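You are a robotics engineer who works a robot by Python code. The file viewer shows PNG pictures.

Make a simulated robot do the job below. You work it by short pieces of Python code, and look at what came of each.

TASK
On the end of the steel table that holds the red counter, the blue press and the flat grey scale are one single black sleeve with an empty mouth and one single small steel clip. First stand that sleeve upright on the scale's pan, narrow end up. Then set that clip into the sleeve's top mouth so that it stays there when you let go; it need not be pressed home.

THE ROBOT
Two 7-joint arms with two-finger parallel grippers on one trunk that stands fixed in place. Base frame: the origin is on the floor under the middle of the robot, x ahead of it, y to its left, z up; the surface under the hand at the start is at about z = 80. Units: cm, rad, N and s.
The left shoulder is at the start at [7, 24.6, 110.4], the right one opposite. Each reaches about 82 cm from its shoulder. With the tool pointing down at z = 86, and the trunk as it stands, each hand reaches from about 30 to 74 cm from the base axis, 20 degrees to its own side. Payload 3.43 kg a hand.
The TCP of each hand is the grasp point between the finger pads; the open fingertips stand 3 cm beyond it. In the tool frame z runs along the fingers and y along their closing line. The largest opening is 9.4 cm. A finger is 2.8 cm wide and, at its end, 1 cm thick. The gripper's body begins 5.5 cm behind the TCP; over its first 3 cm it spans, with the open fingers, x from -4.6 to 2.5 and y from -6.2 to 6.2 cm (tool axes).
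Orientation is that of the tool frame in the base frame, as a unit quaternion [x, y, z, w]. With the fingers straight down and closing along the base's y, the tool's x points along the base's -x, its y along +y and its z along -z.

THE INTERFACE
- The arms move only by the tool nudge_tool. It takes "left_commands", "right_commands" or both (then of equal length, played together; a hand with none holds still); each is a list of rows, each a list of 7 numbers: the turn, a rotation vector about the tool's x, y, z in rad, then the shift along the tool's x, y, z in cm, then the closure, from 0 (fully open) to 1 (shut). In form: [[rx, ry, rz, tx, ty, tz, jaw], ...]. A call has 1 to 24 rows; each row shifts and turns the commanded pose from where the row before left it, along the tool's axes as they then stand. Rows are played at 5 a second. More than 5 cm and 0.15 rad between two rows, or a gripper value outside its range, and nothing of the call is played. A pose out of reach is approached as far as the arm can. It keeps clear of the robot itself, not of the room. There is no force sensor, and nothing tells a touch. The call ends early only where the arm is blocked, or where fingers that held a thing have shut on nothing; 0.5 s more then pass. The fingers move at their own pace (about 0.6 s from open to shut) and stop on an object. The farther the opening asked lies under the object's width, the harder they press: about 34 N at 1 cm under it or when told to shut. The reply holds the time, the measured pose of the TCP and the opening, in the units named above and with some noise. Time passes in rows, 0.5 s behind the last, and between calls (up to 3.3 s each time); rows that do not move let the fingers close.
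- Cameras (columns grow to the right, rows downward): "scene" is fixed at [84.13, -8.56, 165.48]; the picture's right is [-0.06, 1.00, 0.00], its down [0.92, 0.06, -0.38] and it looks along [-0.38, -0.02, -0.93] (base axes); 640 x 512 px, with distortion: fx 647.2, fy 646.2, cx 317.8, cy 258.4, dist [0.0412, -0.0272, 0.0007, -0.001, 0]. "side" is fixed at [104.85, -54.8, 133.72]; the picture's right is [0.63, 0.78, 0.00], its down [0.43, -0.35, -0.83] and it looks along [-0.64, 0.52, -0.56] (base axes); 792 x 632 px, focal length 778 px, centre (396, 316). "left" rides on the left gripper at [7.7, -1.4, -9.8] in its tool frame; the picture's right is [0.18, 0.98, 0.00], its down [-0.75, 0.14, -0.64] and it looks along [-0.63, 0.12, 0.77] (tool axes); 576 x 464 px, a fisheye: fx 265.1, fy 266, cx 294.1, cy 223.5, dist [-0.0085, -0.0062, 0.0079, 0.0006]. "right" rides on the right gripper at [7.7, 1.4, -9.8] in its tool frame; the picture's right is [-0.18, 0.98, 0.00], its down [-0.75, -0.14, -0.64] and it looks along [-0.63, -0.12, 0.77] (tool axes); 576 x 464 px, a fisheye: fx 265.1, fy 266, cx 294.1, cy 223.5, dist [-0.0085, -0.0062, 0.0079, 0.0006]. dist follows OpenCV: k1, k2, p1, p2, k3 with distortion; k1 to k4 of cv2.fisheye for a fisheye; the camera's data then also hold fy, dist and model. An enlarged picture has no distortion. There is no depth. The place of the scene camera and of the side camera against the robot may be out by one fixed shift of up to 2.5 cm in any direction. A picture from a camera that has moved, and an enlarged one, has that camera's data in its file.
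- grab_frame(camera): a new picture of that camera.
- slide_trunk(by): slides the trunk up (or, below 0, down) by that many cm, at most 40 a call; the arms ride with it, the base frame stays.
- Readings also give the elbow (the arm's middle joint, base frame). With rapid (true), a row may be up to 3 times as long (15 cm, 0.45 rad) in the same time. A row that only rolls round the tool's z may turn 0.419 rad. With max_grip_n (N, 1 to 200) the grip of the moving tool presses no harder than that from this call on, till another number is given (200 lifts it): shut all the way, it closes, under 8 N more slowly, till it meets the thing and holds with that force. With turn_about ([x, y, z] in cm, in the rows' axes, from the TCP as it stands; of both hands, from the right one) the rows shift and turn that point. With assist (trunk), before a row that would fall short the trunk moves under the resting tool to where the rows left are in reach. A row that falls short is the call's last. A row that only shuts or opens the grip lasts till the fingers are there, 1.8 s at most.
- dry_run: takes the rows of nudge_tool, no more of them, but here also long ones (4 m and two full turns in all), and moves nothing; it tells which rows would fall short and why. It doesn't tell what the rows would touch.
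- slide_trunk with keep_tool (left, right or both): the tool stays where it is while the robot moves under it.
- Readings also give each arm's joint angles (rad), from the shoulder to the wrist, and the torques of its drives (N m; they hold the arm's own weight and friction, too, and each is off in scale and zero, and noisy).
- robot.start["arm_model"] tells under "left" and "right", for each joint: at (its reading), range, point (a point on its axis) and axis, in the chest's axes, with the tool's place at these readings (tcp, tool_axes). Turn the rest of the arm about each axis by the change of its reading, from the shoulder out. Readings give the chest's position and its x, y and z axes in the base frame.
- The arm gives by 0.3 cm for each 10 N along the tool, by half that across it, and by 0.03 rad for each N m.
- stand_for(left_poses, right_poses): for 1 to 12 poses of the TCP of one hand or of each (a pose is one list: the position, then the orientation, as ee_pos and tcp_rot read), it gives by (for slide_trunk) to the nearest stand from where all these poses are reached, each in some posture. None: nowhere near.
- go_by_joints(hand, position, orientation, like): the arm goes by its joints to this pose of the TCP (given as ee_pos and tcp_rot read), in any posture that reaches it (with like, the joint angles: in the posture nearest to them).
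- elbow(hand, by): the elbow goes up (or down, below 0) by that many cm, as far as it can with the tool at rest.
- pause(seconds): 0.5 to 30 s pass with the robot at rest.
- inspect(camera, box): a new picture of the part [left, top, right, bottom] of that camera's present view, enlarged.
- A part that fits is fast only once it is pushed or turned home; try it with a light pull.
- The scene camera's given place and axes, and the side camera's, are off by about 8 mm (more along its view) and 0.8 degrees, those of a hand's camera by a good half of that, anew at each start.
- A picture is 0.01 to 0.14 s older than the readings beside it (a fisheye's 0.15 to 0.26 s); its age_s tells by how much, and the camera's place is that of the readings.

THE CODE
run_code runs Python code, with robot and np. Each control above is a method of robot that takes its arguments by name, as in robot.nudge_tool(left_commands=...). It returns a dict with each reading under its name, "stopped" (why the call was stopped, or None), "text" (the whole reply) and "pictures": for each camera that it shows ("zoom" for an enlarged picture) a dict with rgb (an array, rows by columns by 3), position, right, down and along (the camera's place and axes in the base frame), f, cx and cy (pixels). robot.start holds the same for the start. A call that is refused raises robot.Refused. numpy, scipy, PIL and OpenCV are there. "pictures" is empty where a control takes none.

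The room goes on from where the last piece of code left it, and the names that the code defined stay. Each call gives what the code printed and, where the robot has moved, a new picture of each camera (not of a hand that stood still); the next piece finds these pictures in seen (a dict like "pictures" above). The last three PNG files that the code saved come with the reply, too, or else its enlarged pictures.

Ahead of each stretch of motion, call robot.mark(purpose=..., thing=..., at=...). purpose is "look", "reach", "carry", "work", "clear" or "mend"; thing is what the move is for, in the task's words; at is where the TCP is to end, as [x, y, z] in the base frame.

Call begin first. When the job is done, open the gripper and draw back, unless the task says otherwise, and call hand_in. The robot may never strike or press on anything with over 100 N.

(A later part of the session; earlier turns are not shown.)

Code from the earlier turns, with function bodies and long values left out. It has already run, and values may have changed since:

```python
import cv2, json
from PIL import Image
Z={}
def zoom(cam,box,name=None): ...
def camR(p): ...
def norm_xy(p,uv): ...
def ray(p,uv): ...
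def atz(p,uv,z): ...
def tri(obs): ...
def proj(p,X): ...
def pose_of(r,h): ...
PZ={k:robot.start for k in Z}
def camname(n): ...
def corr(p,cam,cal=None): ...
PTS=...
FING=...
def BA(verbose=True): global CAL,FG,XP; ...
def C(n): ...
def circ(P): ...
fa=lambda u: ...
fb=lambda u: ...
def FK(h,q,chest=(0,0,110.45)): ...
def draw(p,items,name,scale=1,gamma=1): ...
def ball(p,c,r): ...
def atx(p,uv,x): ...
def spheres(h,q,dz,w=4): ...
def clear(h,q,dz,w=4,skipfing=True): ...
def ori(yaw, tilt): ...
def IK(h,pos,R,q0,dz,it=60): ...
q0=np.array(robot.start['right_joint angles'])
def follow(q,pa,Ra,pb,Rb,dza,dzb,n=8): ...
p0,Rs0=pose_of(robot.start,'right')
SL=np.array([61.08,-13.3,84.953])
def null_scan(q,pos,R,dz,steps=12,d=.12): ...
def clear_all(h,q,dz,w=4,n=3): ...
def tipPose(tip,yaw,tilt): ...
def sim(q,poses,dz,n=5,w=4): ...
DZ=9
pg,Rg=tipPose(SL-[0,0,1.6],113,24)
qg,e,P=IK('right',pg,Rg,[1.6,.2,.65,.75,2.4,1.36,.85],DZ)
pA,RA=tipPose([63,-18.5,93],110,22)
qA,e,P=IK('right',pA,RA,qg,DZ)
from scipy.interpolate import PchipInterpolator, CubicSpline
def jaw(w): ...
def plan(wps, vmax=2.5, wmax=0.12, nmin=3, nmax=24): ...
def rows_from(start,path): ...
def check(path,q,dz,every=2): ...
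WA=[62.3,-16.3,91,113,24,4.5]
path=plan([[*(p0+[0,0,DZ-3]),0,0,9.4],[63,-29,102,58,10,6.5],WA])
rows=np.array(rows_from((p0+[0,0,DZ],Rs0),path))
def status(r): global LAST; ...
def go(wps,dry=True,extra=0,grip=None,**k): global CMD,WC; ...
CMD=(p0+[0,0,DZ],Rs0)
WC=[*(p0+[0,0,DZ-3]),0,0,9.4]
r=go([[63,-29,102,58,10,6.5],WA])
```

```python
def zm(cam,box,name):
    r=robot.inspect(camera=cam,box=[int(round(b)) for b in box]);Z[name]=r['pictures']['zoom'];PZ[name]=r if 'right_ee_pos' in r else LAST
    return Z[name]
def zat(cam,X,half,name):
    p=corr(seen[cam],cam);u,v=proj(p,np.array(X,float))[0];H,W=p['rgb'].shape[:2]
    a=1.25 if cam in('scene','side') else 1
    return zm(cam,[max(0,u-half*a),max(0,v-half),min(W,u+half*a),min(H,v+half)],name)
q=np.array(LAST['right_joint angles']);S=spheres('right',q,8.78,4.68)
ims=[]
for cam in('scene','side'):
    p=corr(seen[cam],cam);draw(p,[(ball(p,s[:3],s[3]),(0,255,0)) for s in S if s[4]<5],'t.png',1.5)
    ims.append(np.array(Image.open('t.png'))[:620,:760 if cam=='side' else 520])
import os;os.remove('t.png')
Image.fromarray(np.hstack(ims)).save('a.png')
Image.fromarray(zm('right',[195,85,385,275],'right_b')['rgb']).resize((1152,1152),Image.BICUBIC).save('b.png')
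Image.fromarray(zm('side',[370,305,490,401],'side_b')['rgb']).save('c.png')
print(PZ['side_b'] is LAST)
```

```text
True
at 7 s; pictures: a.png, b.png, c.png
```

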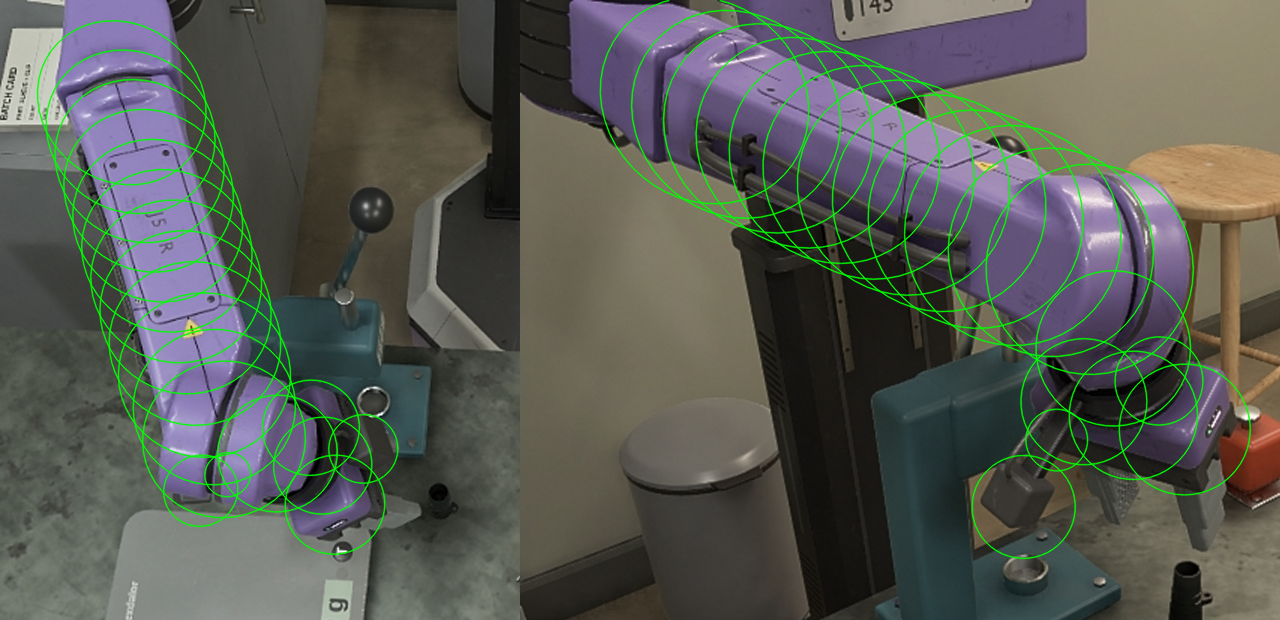

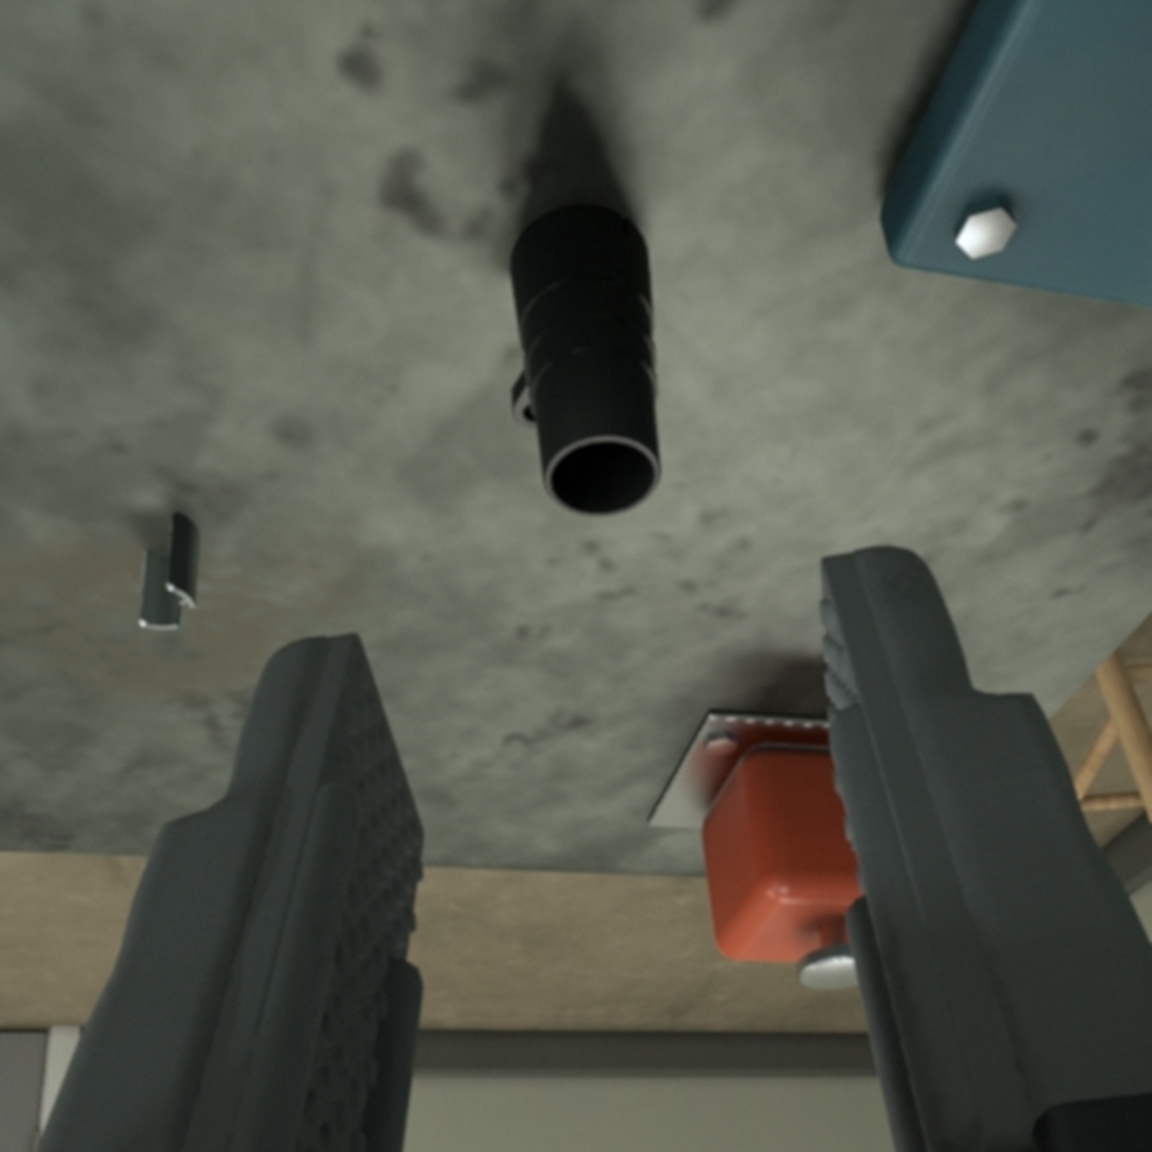

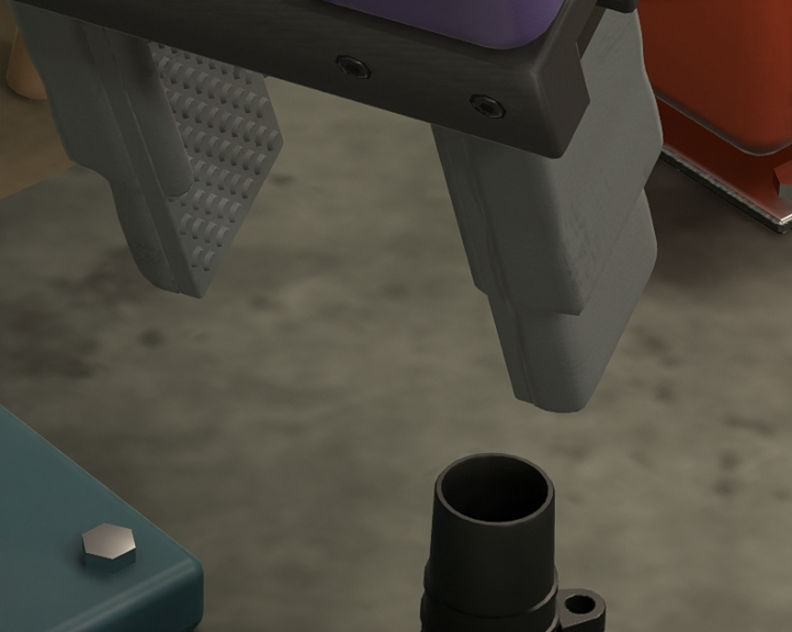

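```python
h2=lambda u:((u[0]+.5)/2-.5,(u[1]+.5)/2-.5)
for k,u in {'top':(602.5,475.5),'bA':(986,233),'c1':(168,586),'c2':(142,623),'c1b':(174,513),'c2b':(146,550)}.items(): PTS[k].append(('right_b',h2(u)))
FING+=[('right_b','right',(1,-1),h2((357,634))),('right_b','right',(-1,-1),h2((424,836))),('right_b','right',(1,1),h2((821,559))),
('side_b','right',(1,1),(202,297)),('side_b','right',(-1,1),(283,143)),('side_b','right',(1,-1),(514,397))]
BA()
r=robot.grab_frame(camera='right');print(r['text'],r['pictures']['right']['position'],Z['right_b']['position'])
```

```text
[[ 0.446 -0.151 -0.621  0.001 -0.004  0.008]
 [ 0.295  0.583  0.551 -0.001 -0.005  0.   ]
 [ 0.271 -0.265  0.397 -0.001 -0.001  0.004]
 [-0.23  -0.461 -0.274  0.006  0.011 -0.001]] [1.341 0.067 3.048] 19.511444749330845
bA [ 55.543 -16.313  81.809]
bB [ 48.749 -16.327  81.791]
bC [ 55.56  -28.054  81.844]
bD [ 48.756 -28.14   81.712]
nest [ 52.116 -20.097  82.692]
d1 [ 68.613 -22.642  82.027]
d2 [ 68.609 -20.251  81.995]
d3 [ 74.558 -20.232  82.006]
d4 [ 74.582 -22.622  82.02 ]
top [ 61.078 -13.294  84.781]
c1 [67.716 -6.101 81.938]
c2 [68.247 -4.862 81.923]
c1b [67.751 -6.118 80.205]
c2b [68.303 -4.896 80.205]
('bA', 'left_a', array([ 0.045, -0.07 ]))
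('d2', 'scene_a', array([0.051, 0.049]))
((-1, -1), 'left_f', array([0.018, 0.082]))
((1, 1), 'side_rf', array([ 0.008, -0.093]))
((1, -1), 'side_b', array([0.037, 0.063]))
taken [ 65.73 -28.25  99.49] [ 65.73 -28.25  99.49]
at 7 s; pictures: none, as the robot has not moved
```

```python
SL=np.array([61.09,-13.305,84.78])
CMD=(CMD[0]+[0,-.14,0],CMD[1])
r=go([[61.3,-13.8,86.3,113,24,3.6],[*(SL-[0,0,1.6]),113,24,3.6]],vmax=1.3)
Image.fromarray(zat('right',SL-[0,0,1.5],60,'right_c')['rgb']).save('a.png')
Image.fromarray(zat('side',SL-[0,0,1.5],45,'side_c')['rgb']).save('b.png')
```

```text
stopped None t 9.1 tcp [ 61.5  -14.23  85.79] tip [ 61.031 -13.11   83.047] w 3.65 dz 8.78
 q [1.372 0.372 1.389 0.808 1.611 1.506 1.042] elbow [34.38, -32.35, 113.39] [(1.5, 'ram-fore'), (1.8, 'pbase-fing'), (2.2, 'head-body')]
 err [-0.067  0.198 -0.131] [-0.001 -0.003 -0.   ] fk err [-0.105  0.022 -0.101] tq [17.39, -1.06, 7.51, -1.99, 0.24, 0.2, 0.0]
at 9 s; pictures: scene, right, side, a.png, b.png
```

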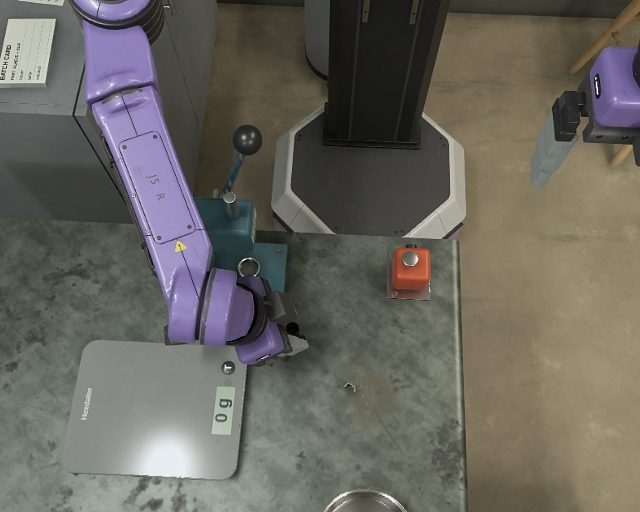

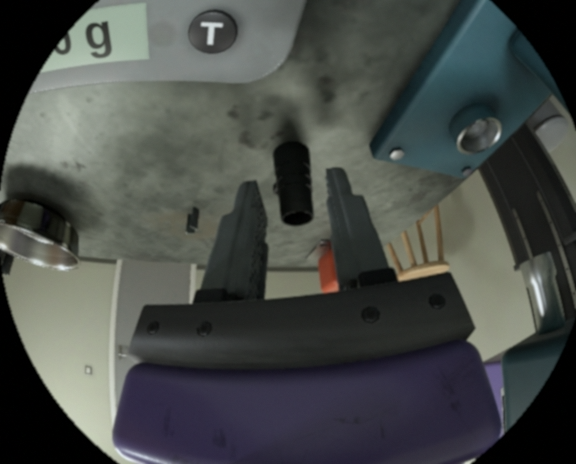

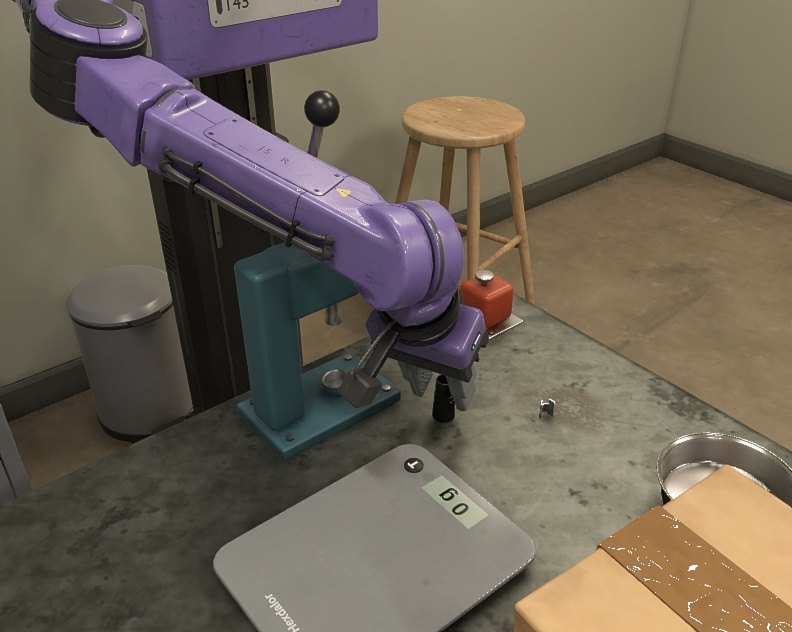

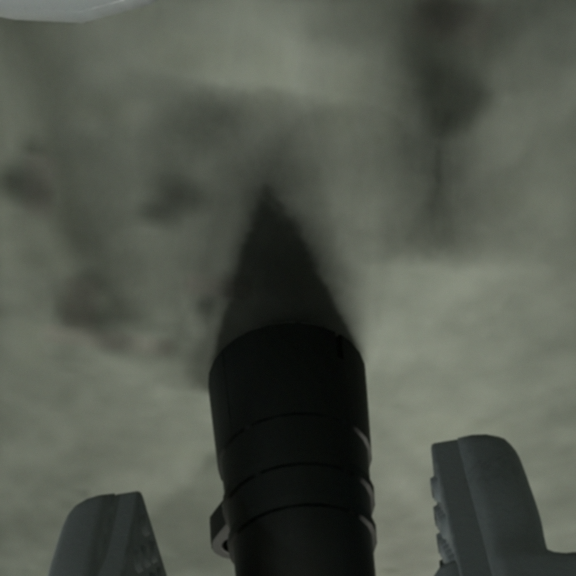

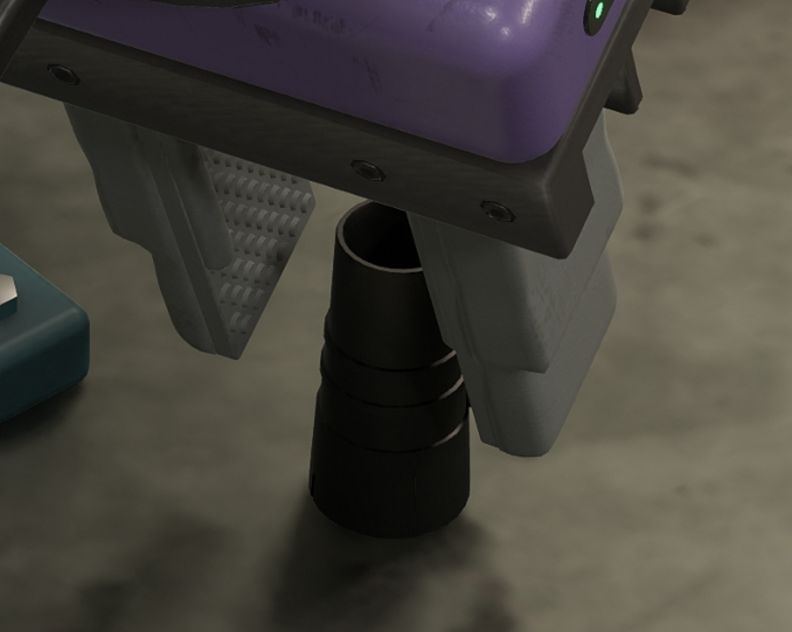

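```python
def zat(cam,X,half,name):
    p=corr(robot.grab_frame(camera=cam)['pictures'][cam],cam);u,v=proj(p,np.array(X,float))[0];H,W=p['rgb'].shape[:2]
    a=1.25 if cam in('scene','side') else 1
    return zm(cam,[max(0,u-half*a),max(0,v-half),min(W,u+half*a),min(H,v+half)],name)
def sv(p,name,g=1,s=1):
    im=(255*(p['rgb']/255.)**g).astype(np.uint8)
    Image.fromarray(cv2.resize(im,None,fx=s,fy=s,interpolation=cv2.INTER_CUBIC)).save(name)
r=robot.nudge_tool(right_commands=[[0,0,0,0,0,0,1]],max_grip_n=12);WC[5]=0;status(r);GR=r
sv(zat('right',SL-[0,0,2],60,'right_d'),'a.png',.6,1.5)
sv(zat('side',SL-[0,0,1.5],45,'side_d'),'b.png',.7)
```

```text
stopped None t 11.0 tcp [ 61.5  -14.24  85.62] tip [ 61.031 -13.12   82.877] w 1.93 dz 8.78
 q [1.372 0.367 1.389 0.798 1.611 1.51  1.038] elbow [34.42, -32.34, 113.72] [(1.6, 'ram-fore'), (2.3, 'col-fore'), (2.3, 'head-body')]
 err [-0.067  0.188 -0.301] [-0.001 -0.003 -0.   ] fk err [-0.001  0.009  0.092] tq [17.86, -0.94, 7.44, -1.92, 0.2, 0.21, 0.09]
at 11 s; pictures: scene, right, side, a.png, b.png
```

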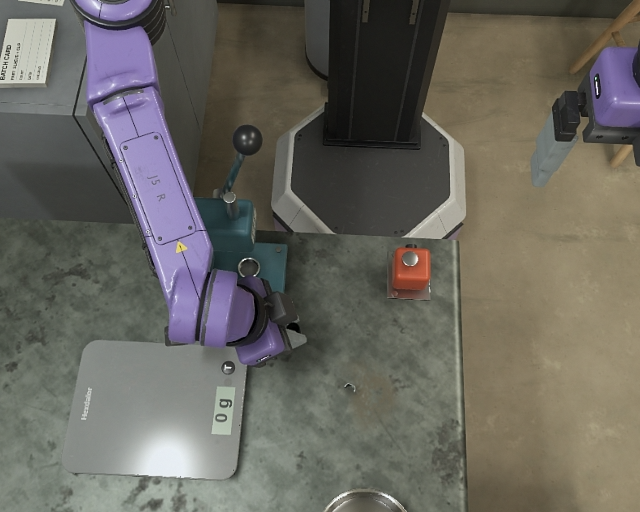

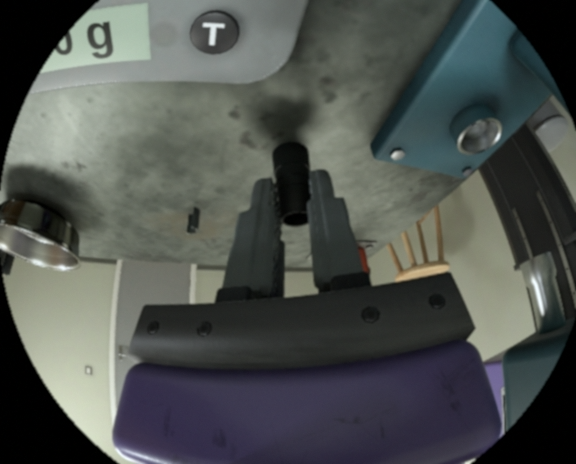

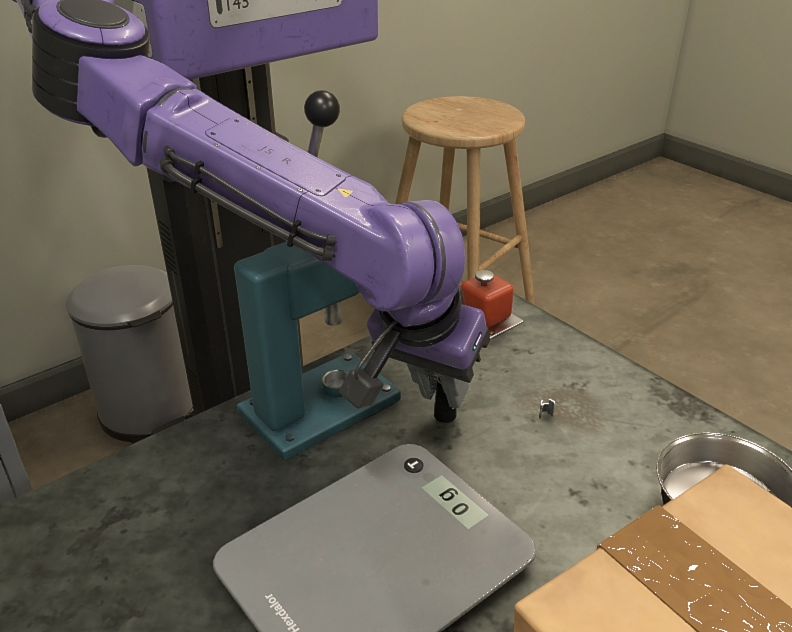

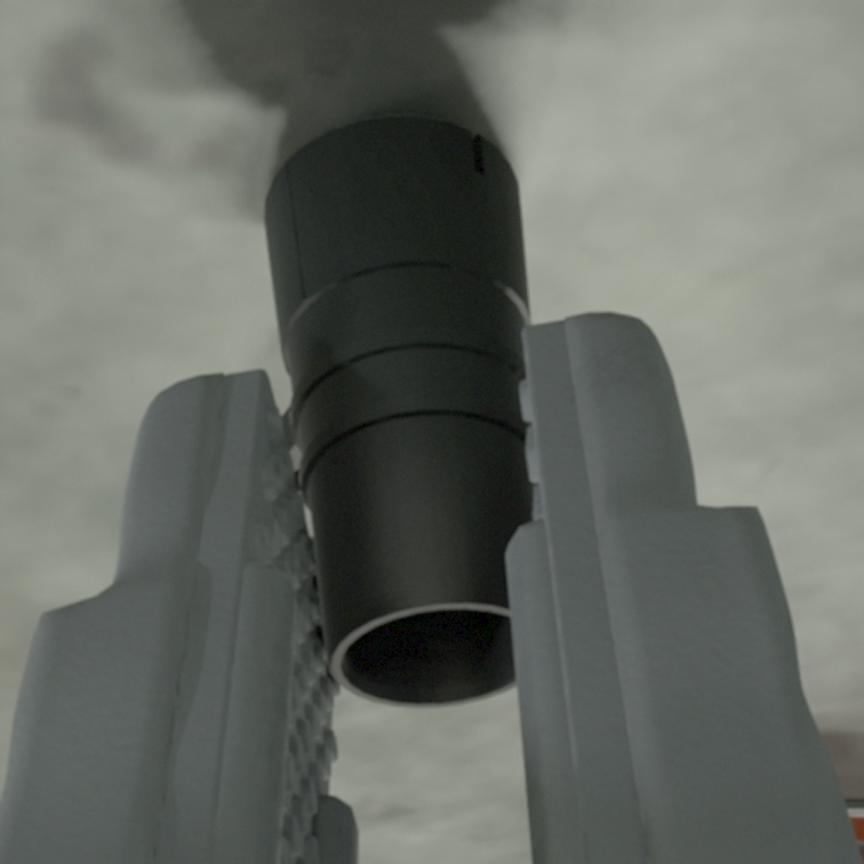

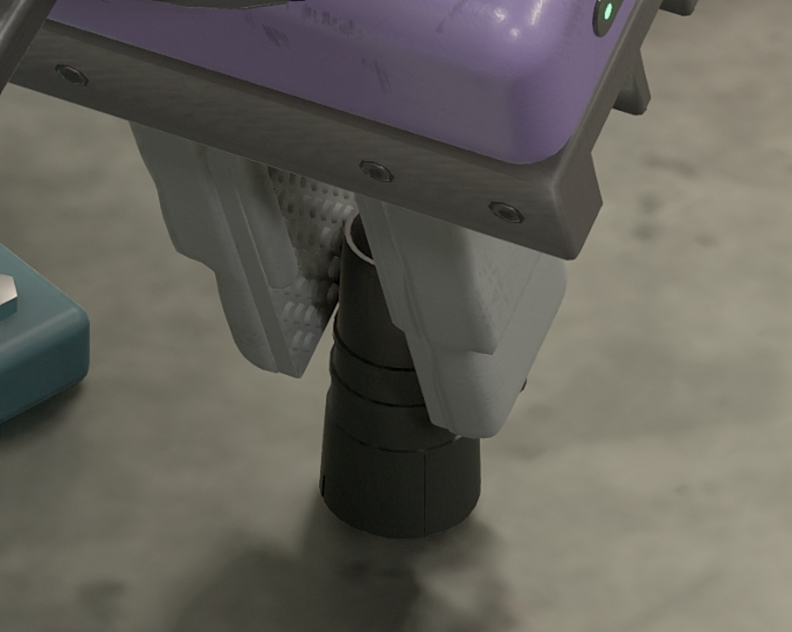

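```python
CMD=(CMD[0]+[-.05,.17,-.2],CMD[1]);WC[:3]=list(np.array(WC[:3])+[-.05,.17,-.2])
robot.mark(purpose='carry',thing='black sleeve',at=[float(v) for v in tipPose([70,-31,84.8],52,24)[0]])
wps=[[61.5,-14,87.3,113,24,0],[66.5,-24,88,78,24,0],[70,-31,85.6,52,24,0]]
check(plan([WC]+wps),LAST['right_joint angles'],8.78)
r=go(wps,vmax=2.2,wmax=.11)
sv(zat('right',[70,-31,85.4],60,'right_e'),'a.png',.6,1.5)
sv(zat('side',[70,-31,84.5],55,'side_e'),'b.png',.7)
sv(zat('scene',[70,-31,84.5],40,'scene_e'),'c.png',.7)
```

```text
0 [ 61.6 -14.3  86.7]  [1.39 0.38 1.39 0.82 1.61 1.52 1.04] [(2.1, 'ram-fore'), (2.4, 'head-body'), (3.1, 'col-fore')]
2 [ 62.  -15.1  90. ]  [1.45 0.41 1.38 0.86 1.61 1.58 1.04] [(2.8, 'head-body'), (4.3, 'ram-body'), (4.5, 'ram-fore')]
4 [ 63.1 -17.7  90.5]  [1.45 0.46 1.4  0.84 1.61 1.56 1.11] [(3.4, 'head-body'), (4.3, 'col-body'), (5.1, 'ram-body')]
6 [ 64.8 -21.8  90.7]  [1.44 0.54 1.43 0.86 1.62 1.47 1.33] [(4.2, 'col-body'), (4.2, 'head-body'), (5.2, 'scale-fing')]
8 [ 66.4 -25.6  90.7]  [1.43 0.6  1.45 0.85 1.62 1.38 1.54] [(5.1, 'col-body'), (5.1, 'head-body'), (5.3, 'scale-fing')]
10 [ 67.9 -28.9  89.9]  [1.41 0.62 1.46 0.8  1.62 1.31 1.71] [(4.5, 'scale-fing'), (6.1, 'col-body'), (6.1, 'head-body')]
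12 [ 69.  -31.5  88.6]  [1.38 0.61 1.48 0.73 1.63 1.24 1.84] [(3.2, 'scale-fing'), (5.2, 'table-fing'), (7.5, 'col-body')]
13 [ 69.2 -32.   88.3]  [1.37 0.6  1.48 0.71 1.63 1.22 1.87] [(2.9, 'scale-fing'), (4.9, 'table-fing'), (7.8, 'col-body')]
stopped None t 14.6 tcp [ 69.3  -31.96  88.45] tip [ 70.055 -31.004  85.708] w 1.93 dz 8.78
 q [1.377 0.602 1.47  0.709 1.635 1.222 1.868] elbow [31.97, -38.58, 114.06] [(2.8, 'scale-fing'), (4.9, 'table-fing'), (7.8, 'col-body')]
 err [0.051 0.002 0.109] [-0.002 -0.001  0.   ] fk err [-0.064  0.029 -0.155] tq [18.5, 0.73, 6.81, -1.74, 0.04, -0.13, 0.07]
at 15 s; pictures: scene, right, side, a.png, b.png, c.png
```

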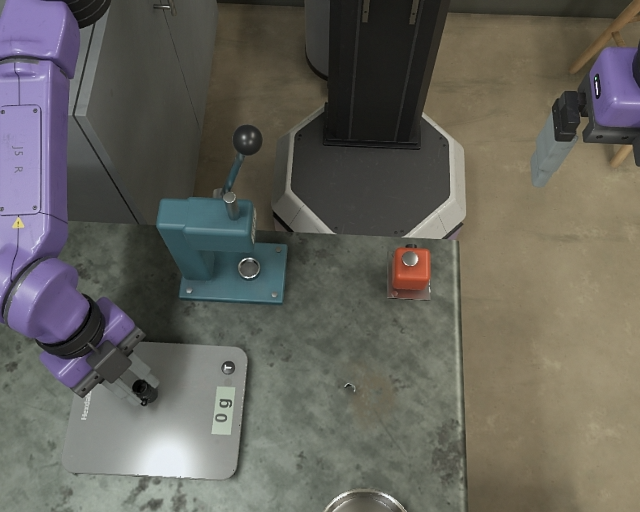

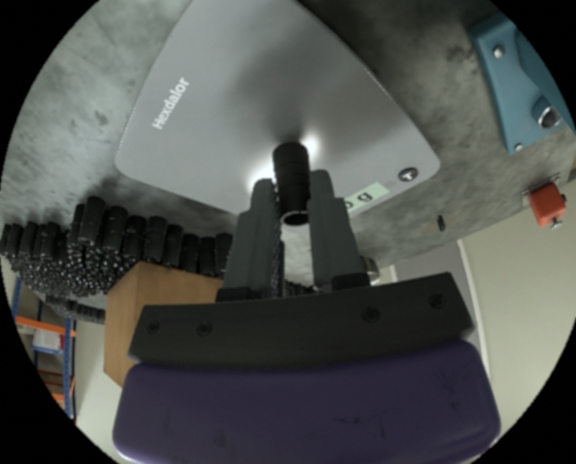

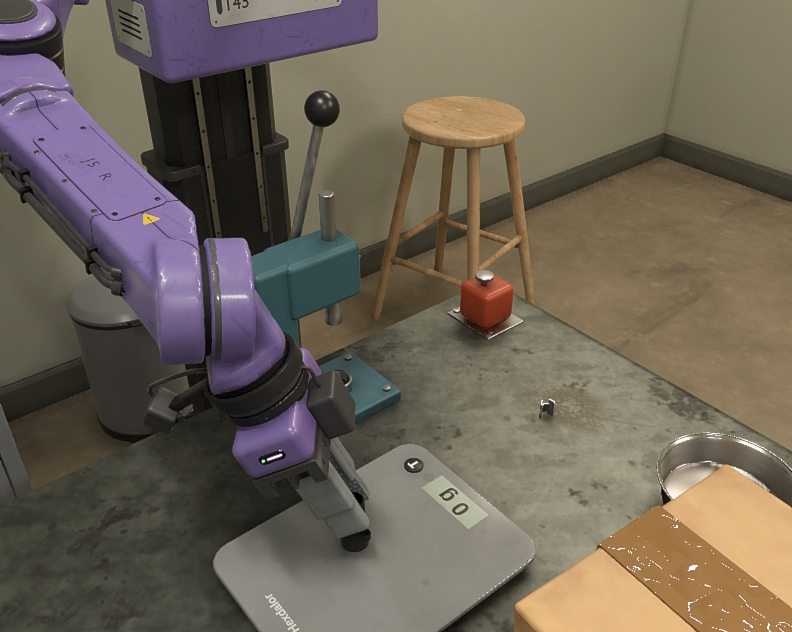

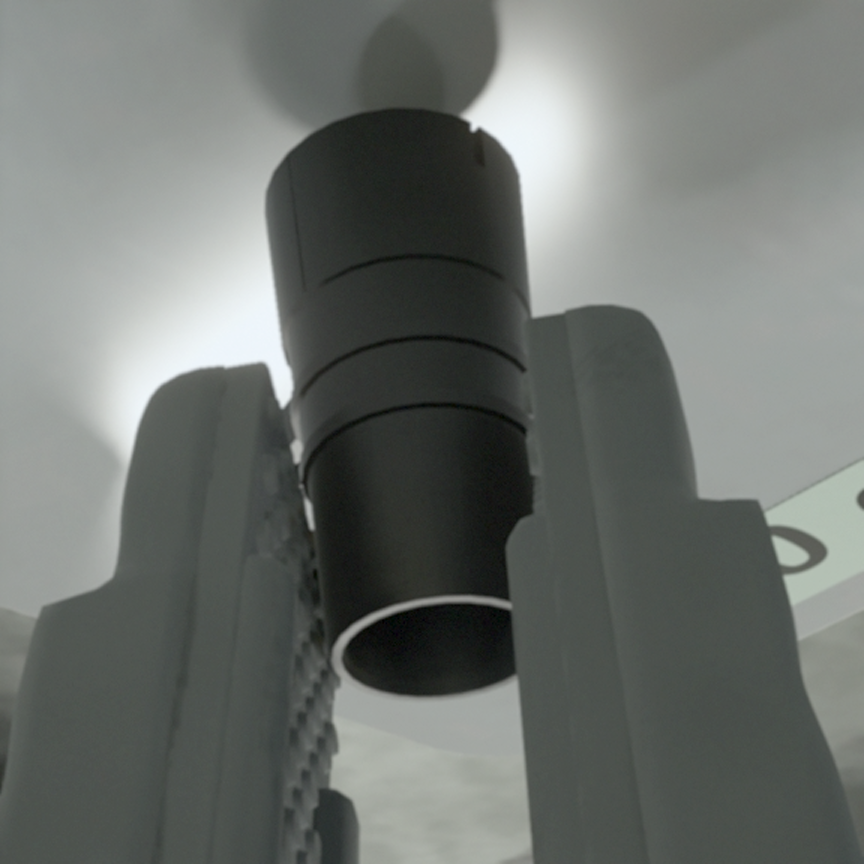

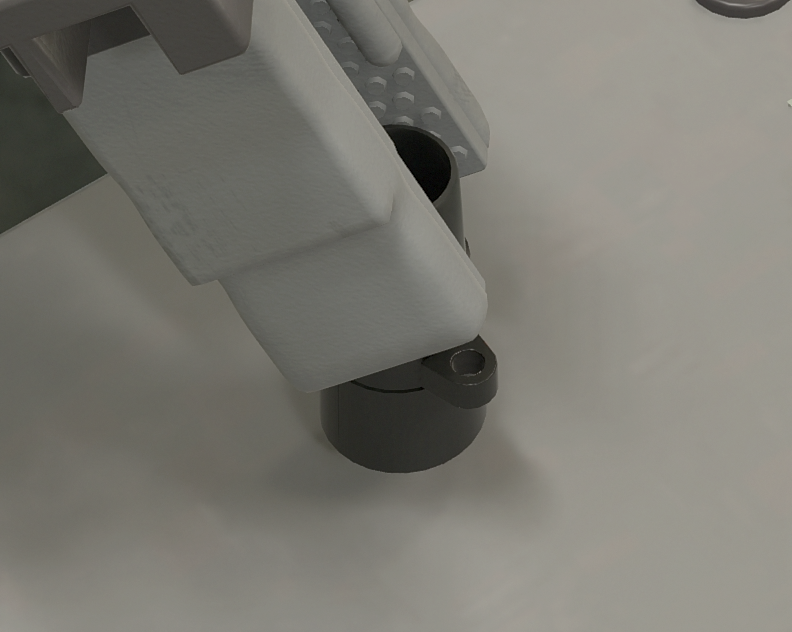

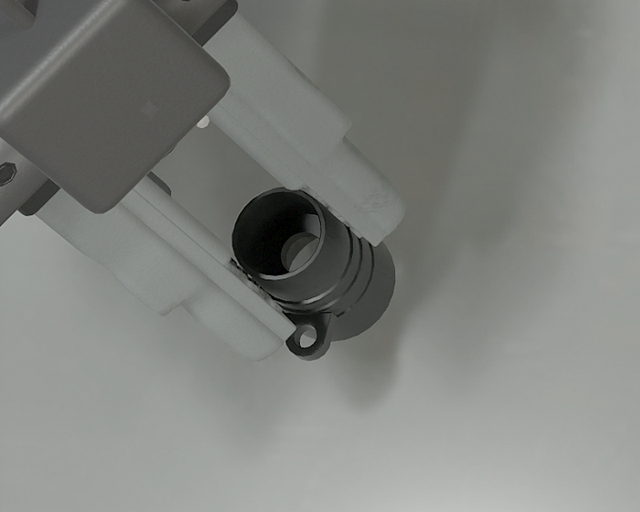

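```python
e0=tri([(C('scene_sl'),(419,302)),(C('side_sl'),(458,291))]);e1=tri([(C('scene_e'),(305.5,335)),(C('side_e'),(467,362))])
print(e0,e1)
b0=tri([(C('scene_sl'),(324,303)),(C('side_sl'),(345,438))])[0];print(b0)
gap=e1[0][2]-(e0[0][2]-80.19)-82.02;print('gap',gap)
if .5<gap<1.3:
    r=go([[70,-31,85.6-gap-.03,52,24,0]],vmax=.4,nmin=4)
    sv(zat('side',[70,-28,83.5],80,'side_f'),'b.png',.7)
```

```text
(array([ 61.691, -11.984,  82.251]), [0.01, 0.01]) (array([ 71.583, -30.946,  84.952]), [0.02, 0.02])
[ 61.198 -13.355  80.183]
gap 0.8710191946099712
stopped None t 16.0 tcp [ 69.24 -31.92  87.67] tip [ 69.995 -30.964  84.928] w 1.93 dz 8.78
 q [1.361 0.586 1.475 0.681 1.642 1.213 1.854] elbow [32.19, -38.1, 113.71] [(2.1, 'scale-fing'), (4.1, 'table-fing'), (7.8, 'col-body')]
 err [-0.009  0.042  0.23 ] [-0.002 -0.001  0.   ] fk err [ 0.059  0.004 -0.156] tq [17.43, 0.2, 7.1, -2.11, 0.21, -0.14, 0.01]
at 16 s; pictures: scene, right, side, b.png
```

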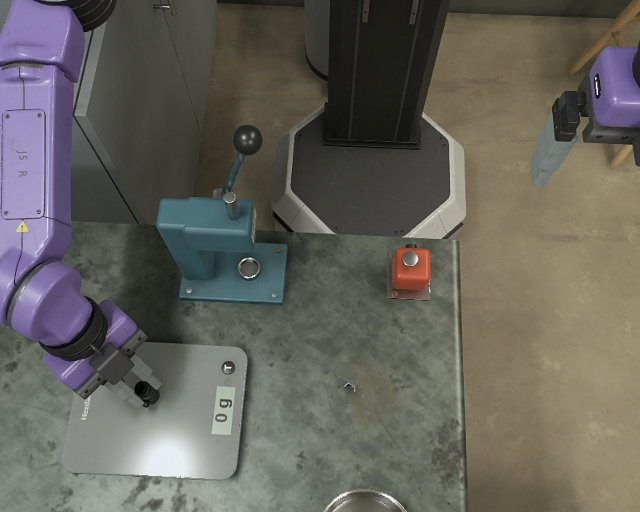

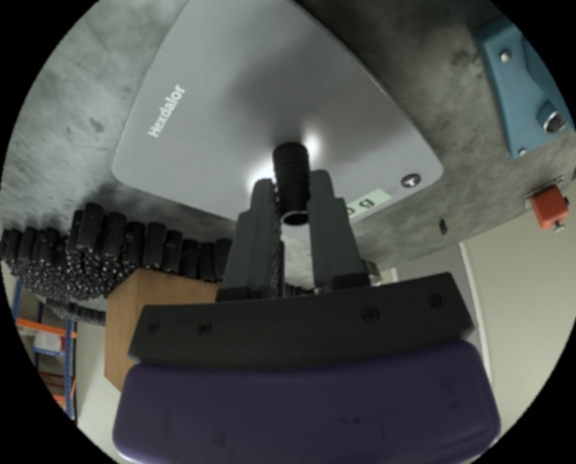

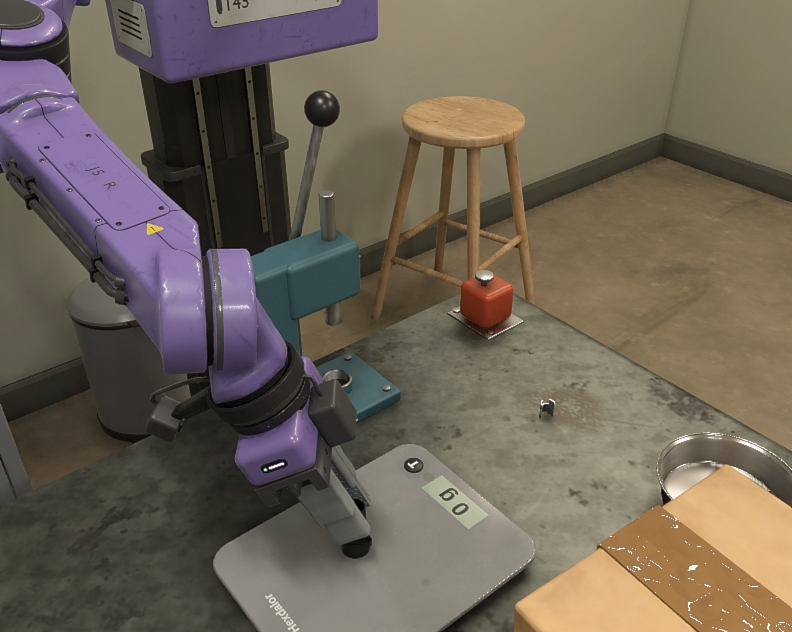

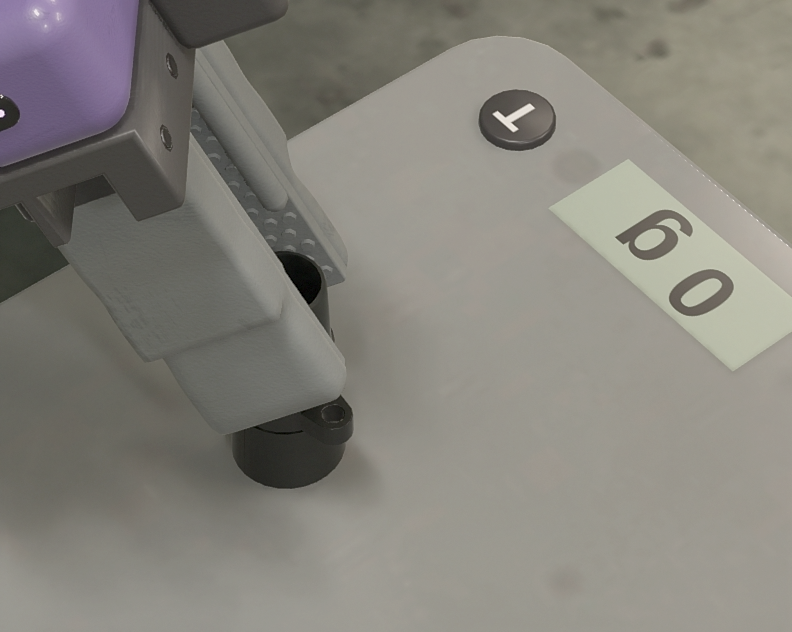

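```python
sv(zat('side',[70,-31,84.5],55,'side_g'),'b.png',.7)
sv(zat('scene',[70,-31,84.5],40,'scene_g'),'c.png',.7)
def track(a,b,uv,h=25):
    A=cv2.cvtColor(Z[a]['rgb'],cv2.COLOR_RGB2GRAY);B=cv2.cvtColor(Z[b]['rgb'],cv2.COLOR_RGB2GRAY)
    u,v=int(round(uv[0])),int(round(uv[1]));m=cv2.matchTemplate(B,A[v-h:v+h+1,u-h:u+h+1],cv2.TM_CCOEFF_NORMED)
    _,s,_,(x,y)=cv2.minMaxLoc(m)
    sx=.5*(m[y,x-1]-m[y,x+1])/(m[y,x-1]-2*m[y,x]+m[y,x+1]);sy=.5*(m[y-1,x]-m[y+1,x])/(m[y-1,x]-2*m[y,x]+m[y+1,x])
    return (x+sx+h+uv[0]-u,y+sy+h+uv[1]-v),s
a=track('scene_e','scene_g',(305.5,335));b=track('side_e','side_g',(467,362));print(a,b)
e2=tri([(C('scene_g'),a[0]),(C('side_g'),b[0])]);print(e2,e2[0]-e1[0])
```

```text
((np.float32(317.9535), np.float32(343.9088)), 0.9736138582229614) ((np.float32(473.1739), np.float32(400.37335)), 0.955590546131134)
(array([ 71.621, -30.895,  84.168]), [0.02, 0.02]) [ 0.037  0.051 -0.783]
at 16 s; pictures: b.png, c.png
```

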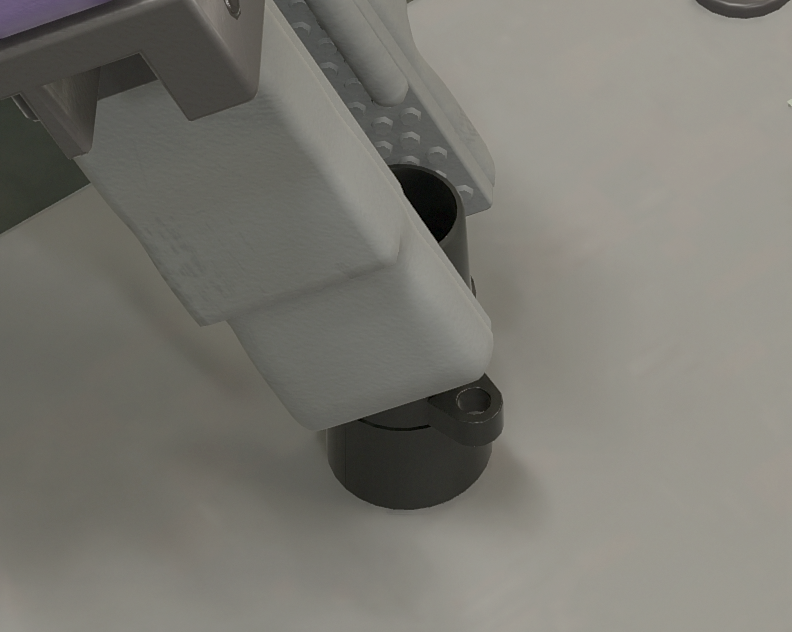

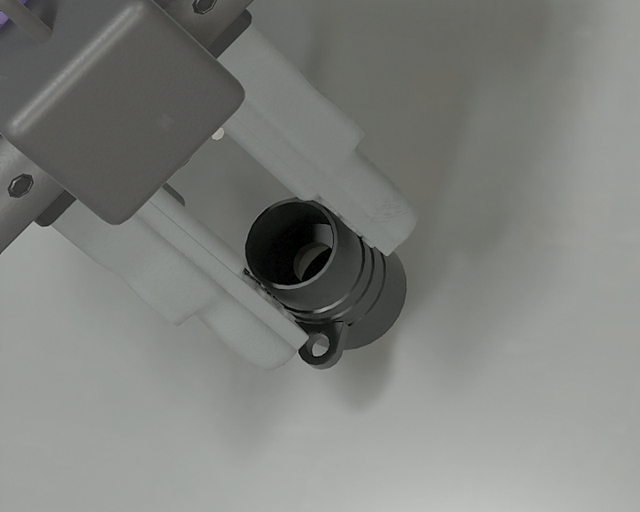

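```python
w=list(WC);w[2]-=.15
r=go([w],nmin=1,nmax=1,dry=False)
zat('side',[70,-31,84.5],55,'side_h');zat('scene',[70,-31,84.5],40,'scene_h')
a=track('scene_e','scene_h',(305.5,335));b=track('side_e','side_h',(467,362))
e3=tri([(C('scene_h'),a[0]),(C('side_h'),b[0])]);print(e3,e3[0]-e2[0])
sv(zat('side',[70,-28,83.5],80,'side_f'),'b.png',.7)
```

```text
stopped None t 16.7 tcp [ 69.22 -32.07  87.68] tip [ 69.975 -31.114  84.938] w 1.93 dz 8.83
 q [1.36  0.59  1.475 0.682 1.644 1.211 1.854] elbow [32.15, -38.28, 113.6] [(2.1, 'scale-fing'), (4.1, 'table-fing'), (7.9, 'col-body')]
 err [-0.029 -0.108  0.39 ] [-0.002 -0.001  0.   ] fk err [ 0.04  -0.056 -0.159] tq [15.92, 0.09, 6.19, -2.29, -0.04, 0.0, -0.02]
(array([ 71.547, -30.996,  84.134]), [0.02, 0.02]) [-0.074 -0.1   -0.034]
at 17 s; pictures: scene, side, b.png
```

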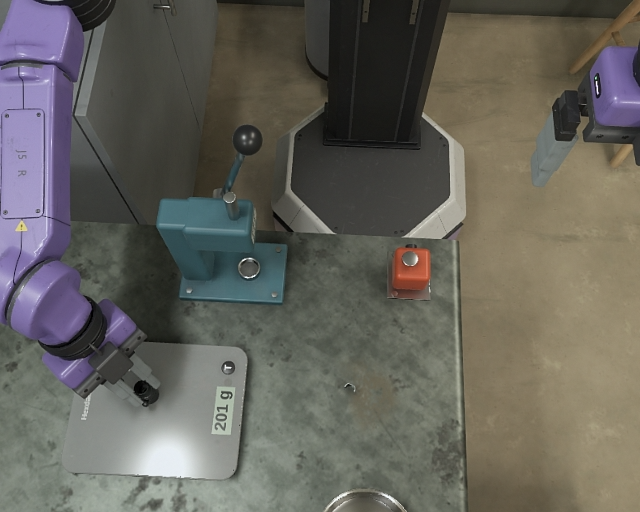

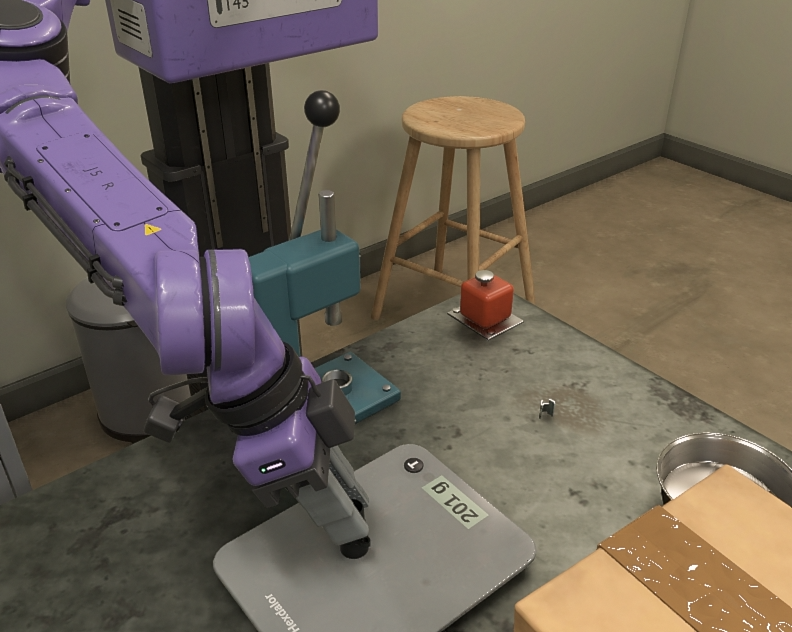

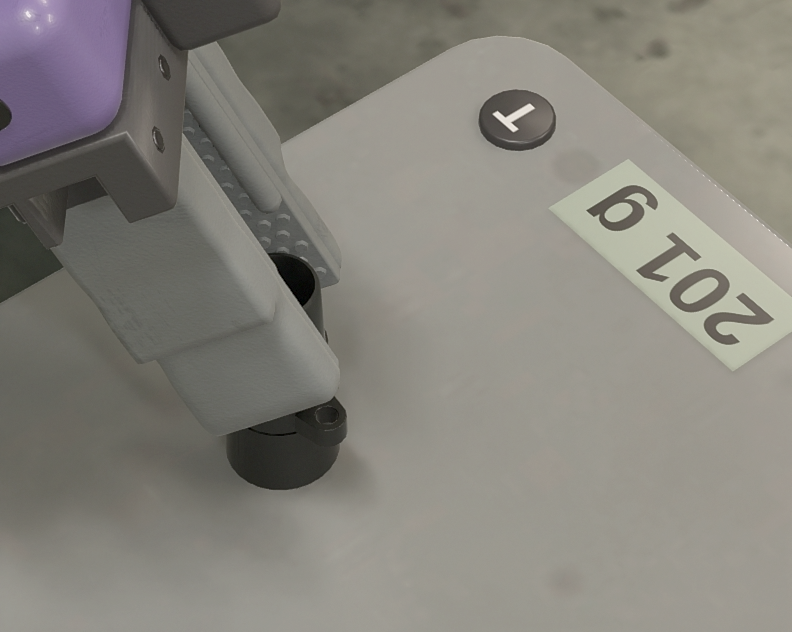

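```python
CL=np.array([67.935,-5.472,82.02])
dz=8.8;CH=np.array([0,0,110.45+dz])
WR=[68.5,-32.5,96,60,18,3.8]
WC[5]=3.8
qr=check(plan([WC,[69.6,-31.5,88.5,52,24,3.8],WR]),LAST['right_joint angles'],dz)
pc,Rc=tipPose(CL-[0,0,.65],156,-27)
qc,e,P=IK('right',pc,Rc,[1.7,-.36,.18,.8,2.25,.77,1.1],dz)
for x in sorted(null_scan(qc,pc,Rc,dz,7,.18),key=lambda x:x[2]): print(x.round(2),FK('right',x,CH)[2][3].round(1),clear_all('right',x,dz,3,4))
WB=[66.5,-6,96,156,-27,3.8]
qb=check(plan([[*(CL-[0,0,.65]),156,-27,3],WB]),qc,dz)
for s in np.linspace(0,1,11):
    x=qr+(qb-qr)*s;print(FK('right',x,CH)[0].round(1),clear_all('right',x,dz,3.8))
```

```text
0 [ 69.2 -32.   87.9]  [1.37 0.6  1.47 0.7  1.64 1.22 1.86] [(2.5, 'scale-fing'), (4.5, 'table-fing'), (7.8, 'col-body')]
2 [ 68.9 -32.4  91.1]  [1.43 0.66 1.46 0.8  1.61 1.25 1.91] [(5.7, 'scale-fing'), (7.6, 'col-body'), (7.6, 'head-body')]
4 [ 68.4 -32.9  95. ]  [1.52 0.69 1.43 0.85 1.58 1.36 1.87] [(8.1, 'col-body'), (8.1, 'head-body'), (9.5, 'scale-fing')]
6 [ 68.1 -33.2  98.2]  [1.6  0.67 1.38 0.81 1.54 1.5  1.76] [(9.6, 'col-body'), (9.6, 'head-body'), (11.0, 'col-fing')]
7 [ 68.  -33.3  98.9]  [1.62 0.66 1.37 0.8  1.53 1.53 1.73] [(9.9, 'col-body'), (9.9, 'head-body'), (11.0, 'col-fing')]
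[ 1.71 -0.4   0.09  0.82  2.3   0.76  1.1 ] [ 33.7 -13.  120. ] [(0.7, 'table-fing'), (4.3, 'ball-fore'), (4.3, 'counter-fbox'), (5.4, 'rod-fore')]
[ 1.71 -0.38  0.14  0.82  2.22  0.77  1.13] [ 33.9 -13.5 119.9] [(0.7, 'table-fing'), (4.0, 'ball-fore'), (4.3, 'counter-fbox'), (5.0, 'rod-fore')]
[ 1.7  -0.34  0.23  0.82  2.08  0.8   1.16] [ 34.3 -14.4 119.8] [(0.7, 'table-fing'), (3.2, 'ball-fore'), (4.3, 'counter-fbox'), (4.3, 'rod-fore')]
[ 1.68 -0.29  0.32  0.82  1.94  0.84  1.19] [ 34.6 -15.4 119.6] [(0.7, 'table-fing'), (2.5, 'ball-fore'), (3.6, 'rod-fore'), (4.3, 'counter-fbox')]
[ 1.67 -0.25  0.42  0.82  1.81  0.88  1.21] [ 34.9 -16.3 119.2] [(0.7, 'table-fing'), (1.8, 'ball-fore'), (2.8, 'rod-fore'), (4.3, 'counter-fbox')]
[ 1.64 -0.2   0.52  0.82  1.67  0.93  1.22] [ 35.2 -17.3 118.7] [(0.7, 'table-fing'), (0.9, 'ball-fore'), (2.0, 'rod-fore'), (4.3, 'counter-fbox')]
[ 1.62 -0.16  0.61  0.82  1.54  0.98  1.22] [ 35.4 -18.2 118.2] [(0.1, 'ball-fore'), (0.7, 'table-fing'), (1.1, 'rod-fore'), (4.3, 'counter-fbox')]
[ 1.59 -0.12  0.72  0.82  1.41  1.03  1.21] [ 35.5 -19.1 117.5] [(-0.7, 'ball-fore'), (0.3, 'rod-fore'), (0.7, 'table-fing'), (4.3, 'counter-fbox')]
[ 1.55 -0.09  0.82  0.82  1.28  1.08  1.2 ] [ 35.6 -19.9 116.7] [(-1.5, 'ball-fore'), (-0.5, 'rod-fore'), (0.7, 'table-fing'), (4.3, 'counter-fbox')]
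0 [66.6 -4.9 84.7]  [ 1.73 -0.38  0.14  0.85  2.23  0.77  1.13] [(1.4, 'table-fing'), (4.2, 'ball-fore'), (4.5, 'counter-fbox')]
2 [66.3 -5.1 88.2]  [ 1.86 -0.37  0.18  0.96  2.24  0.77  1.13] [(4.8, 'table-fing'), (5.4, 'ball-fore'), (6.4, 'counter-fbox')]
4 [65.9 -5.2 92.4]  [ 2.   -0.35  0.22  1.07  2.26  0.79  1.1 ] [(7.1, 'ball-fore'), (8.1, 'rod-fore'), (9.0, 'table-fing')]
6 [65.5 -5.4 96.6]  [ 2.11 -0.33  0.27  1.14  2.28  0.83  1.06] [(9.0, 'ball-fore'), (10.0, 'rod-fore'), (10.5, 'head-body')]
8 [65.3 -5.4 98.7]  [ 2.17 -0.32  0.29  1.17  2.29  0.85  1.03] [(10.0, 'ball-fore'), (11.1, 'rod-fore'), (11.2, 'head-body')]
[ 68.  -33.3  98.9] [(9.9, 'col-body'), (9.9, 'head-body'), (11.0, 'col-fing')]
[ 68.8 -27.4  99.1] [(9.5, 'col-body'), (9.5, 'head-body'), (11.0, 'col-fing')]
[ 68.9 -21.9  99.2] [(9.4, 'ram-body'), (9.5, 'head-body'), (9.6, 'col-body')]
[ 68.5 -17.1  99.2] [(8.0, 'ball-fore'), (8.6, 'ram-body'), (9.0, 'head-body')]
[ 67.8 -13.1  98.9] [(6.4, 'ball-fore'), (7.4, 'rod-fore'), (8.6, 'head-body')]
[66.9 -9.8 98.6] [(5.8, 'ball-fore'), (6.8, 'rod-fore'), (9.0, 'head-body')]
[66.1 -7.5 98.2] [(6.0, 'ball-fore'), (7.1, 'rod-fore'), (9.6, 'head-body')]
[65.4 -5.9 97.8] [(6.8, 'ball-fore'), (7.9, 'rod-fore'), (10.2, 'head-body')]
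[65.  -5.1 97.7] [(7.9, 'ball-fore'), (9.0, 'rod-fore'), (10.6, 'head-body')]
[65.  -5.  97.9] [(9.0, 'ball-fore'), (10.1, 'rod-fore'), (10.9, 'head-body')]
[65.3 -5.4 98.7] [(10.0, 'ball-fore'), (11.1, 'rod-fore'), (11.2, 'head-body')]
at 17 s; pictures: none, as the robot has not moved
```

```python
robot.mark(purpose='clear',thing='black sleeve',at=[float(v) for v in tipPose(WR[:3],60,18)[0]])
path=plan([WC,[69.6,-31.5,88.5,52,24,3.8],WR],vmax=2.2)
rows=[[0,0,0,0,0,0,jaw(3.8)]]+rows_from(CMD,path)
r=robot.nudge_tool(right_commands=rows);CMD=path[-1][:2];WC=list(WR);status(r)
sv(zat('side',[70,-31,84.5],55,'side_i'),'b.png',.6,1.5)
sv(zat('scene',[70,-31,85],40,'scene_i'),'c.png',.6,2)
```

```text
stopped None t 19.3 tcp [ 68.11 -33.3   99.05] tip [ 68.588 -32.495  96.2  ] w 3.78 dz 8.83
 q [1.62  0.661 1.365 0.813 1.532 1.518 1.737] elbow [31.56, -40.1, 119.7] [(10.0, 'col-body'), (10.0, 'head-body'), (11.0, 'col-fing')]
 err [0.074 0.003 0.197] [ 0.    -0.006  0.004] fk err [-0.043  0.038 -0.111] tq [18.06, -0.63, 7.48, -2.17, 0.02, 0.1, 0.01]
at 19 s; pictures: scene, right, side, b.png, c.png
```

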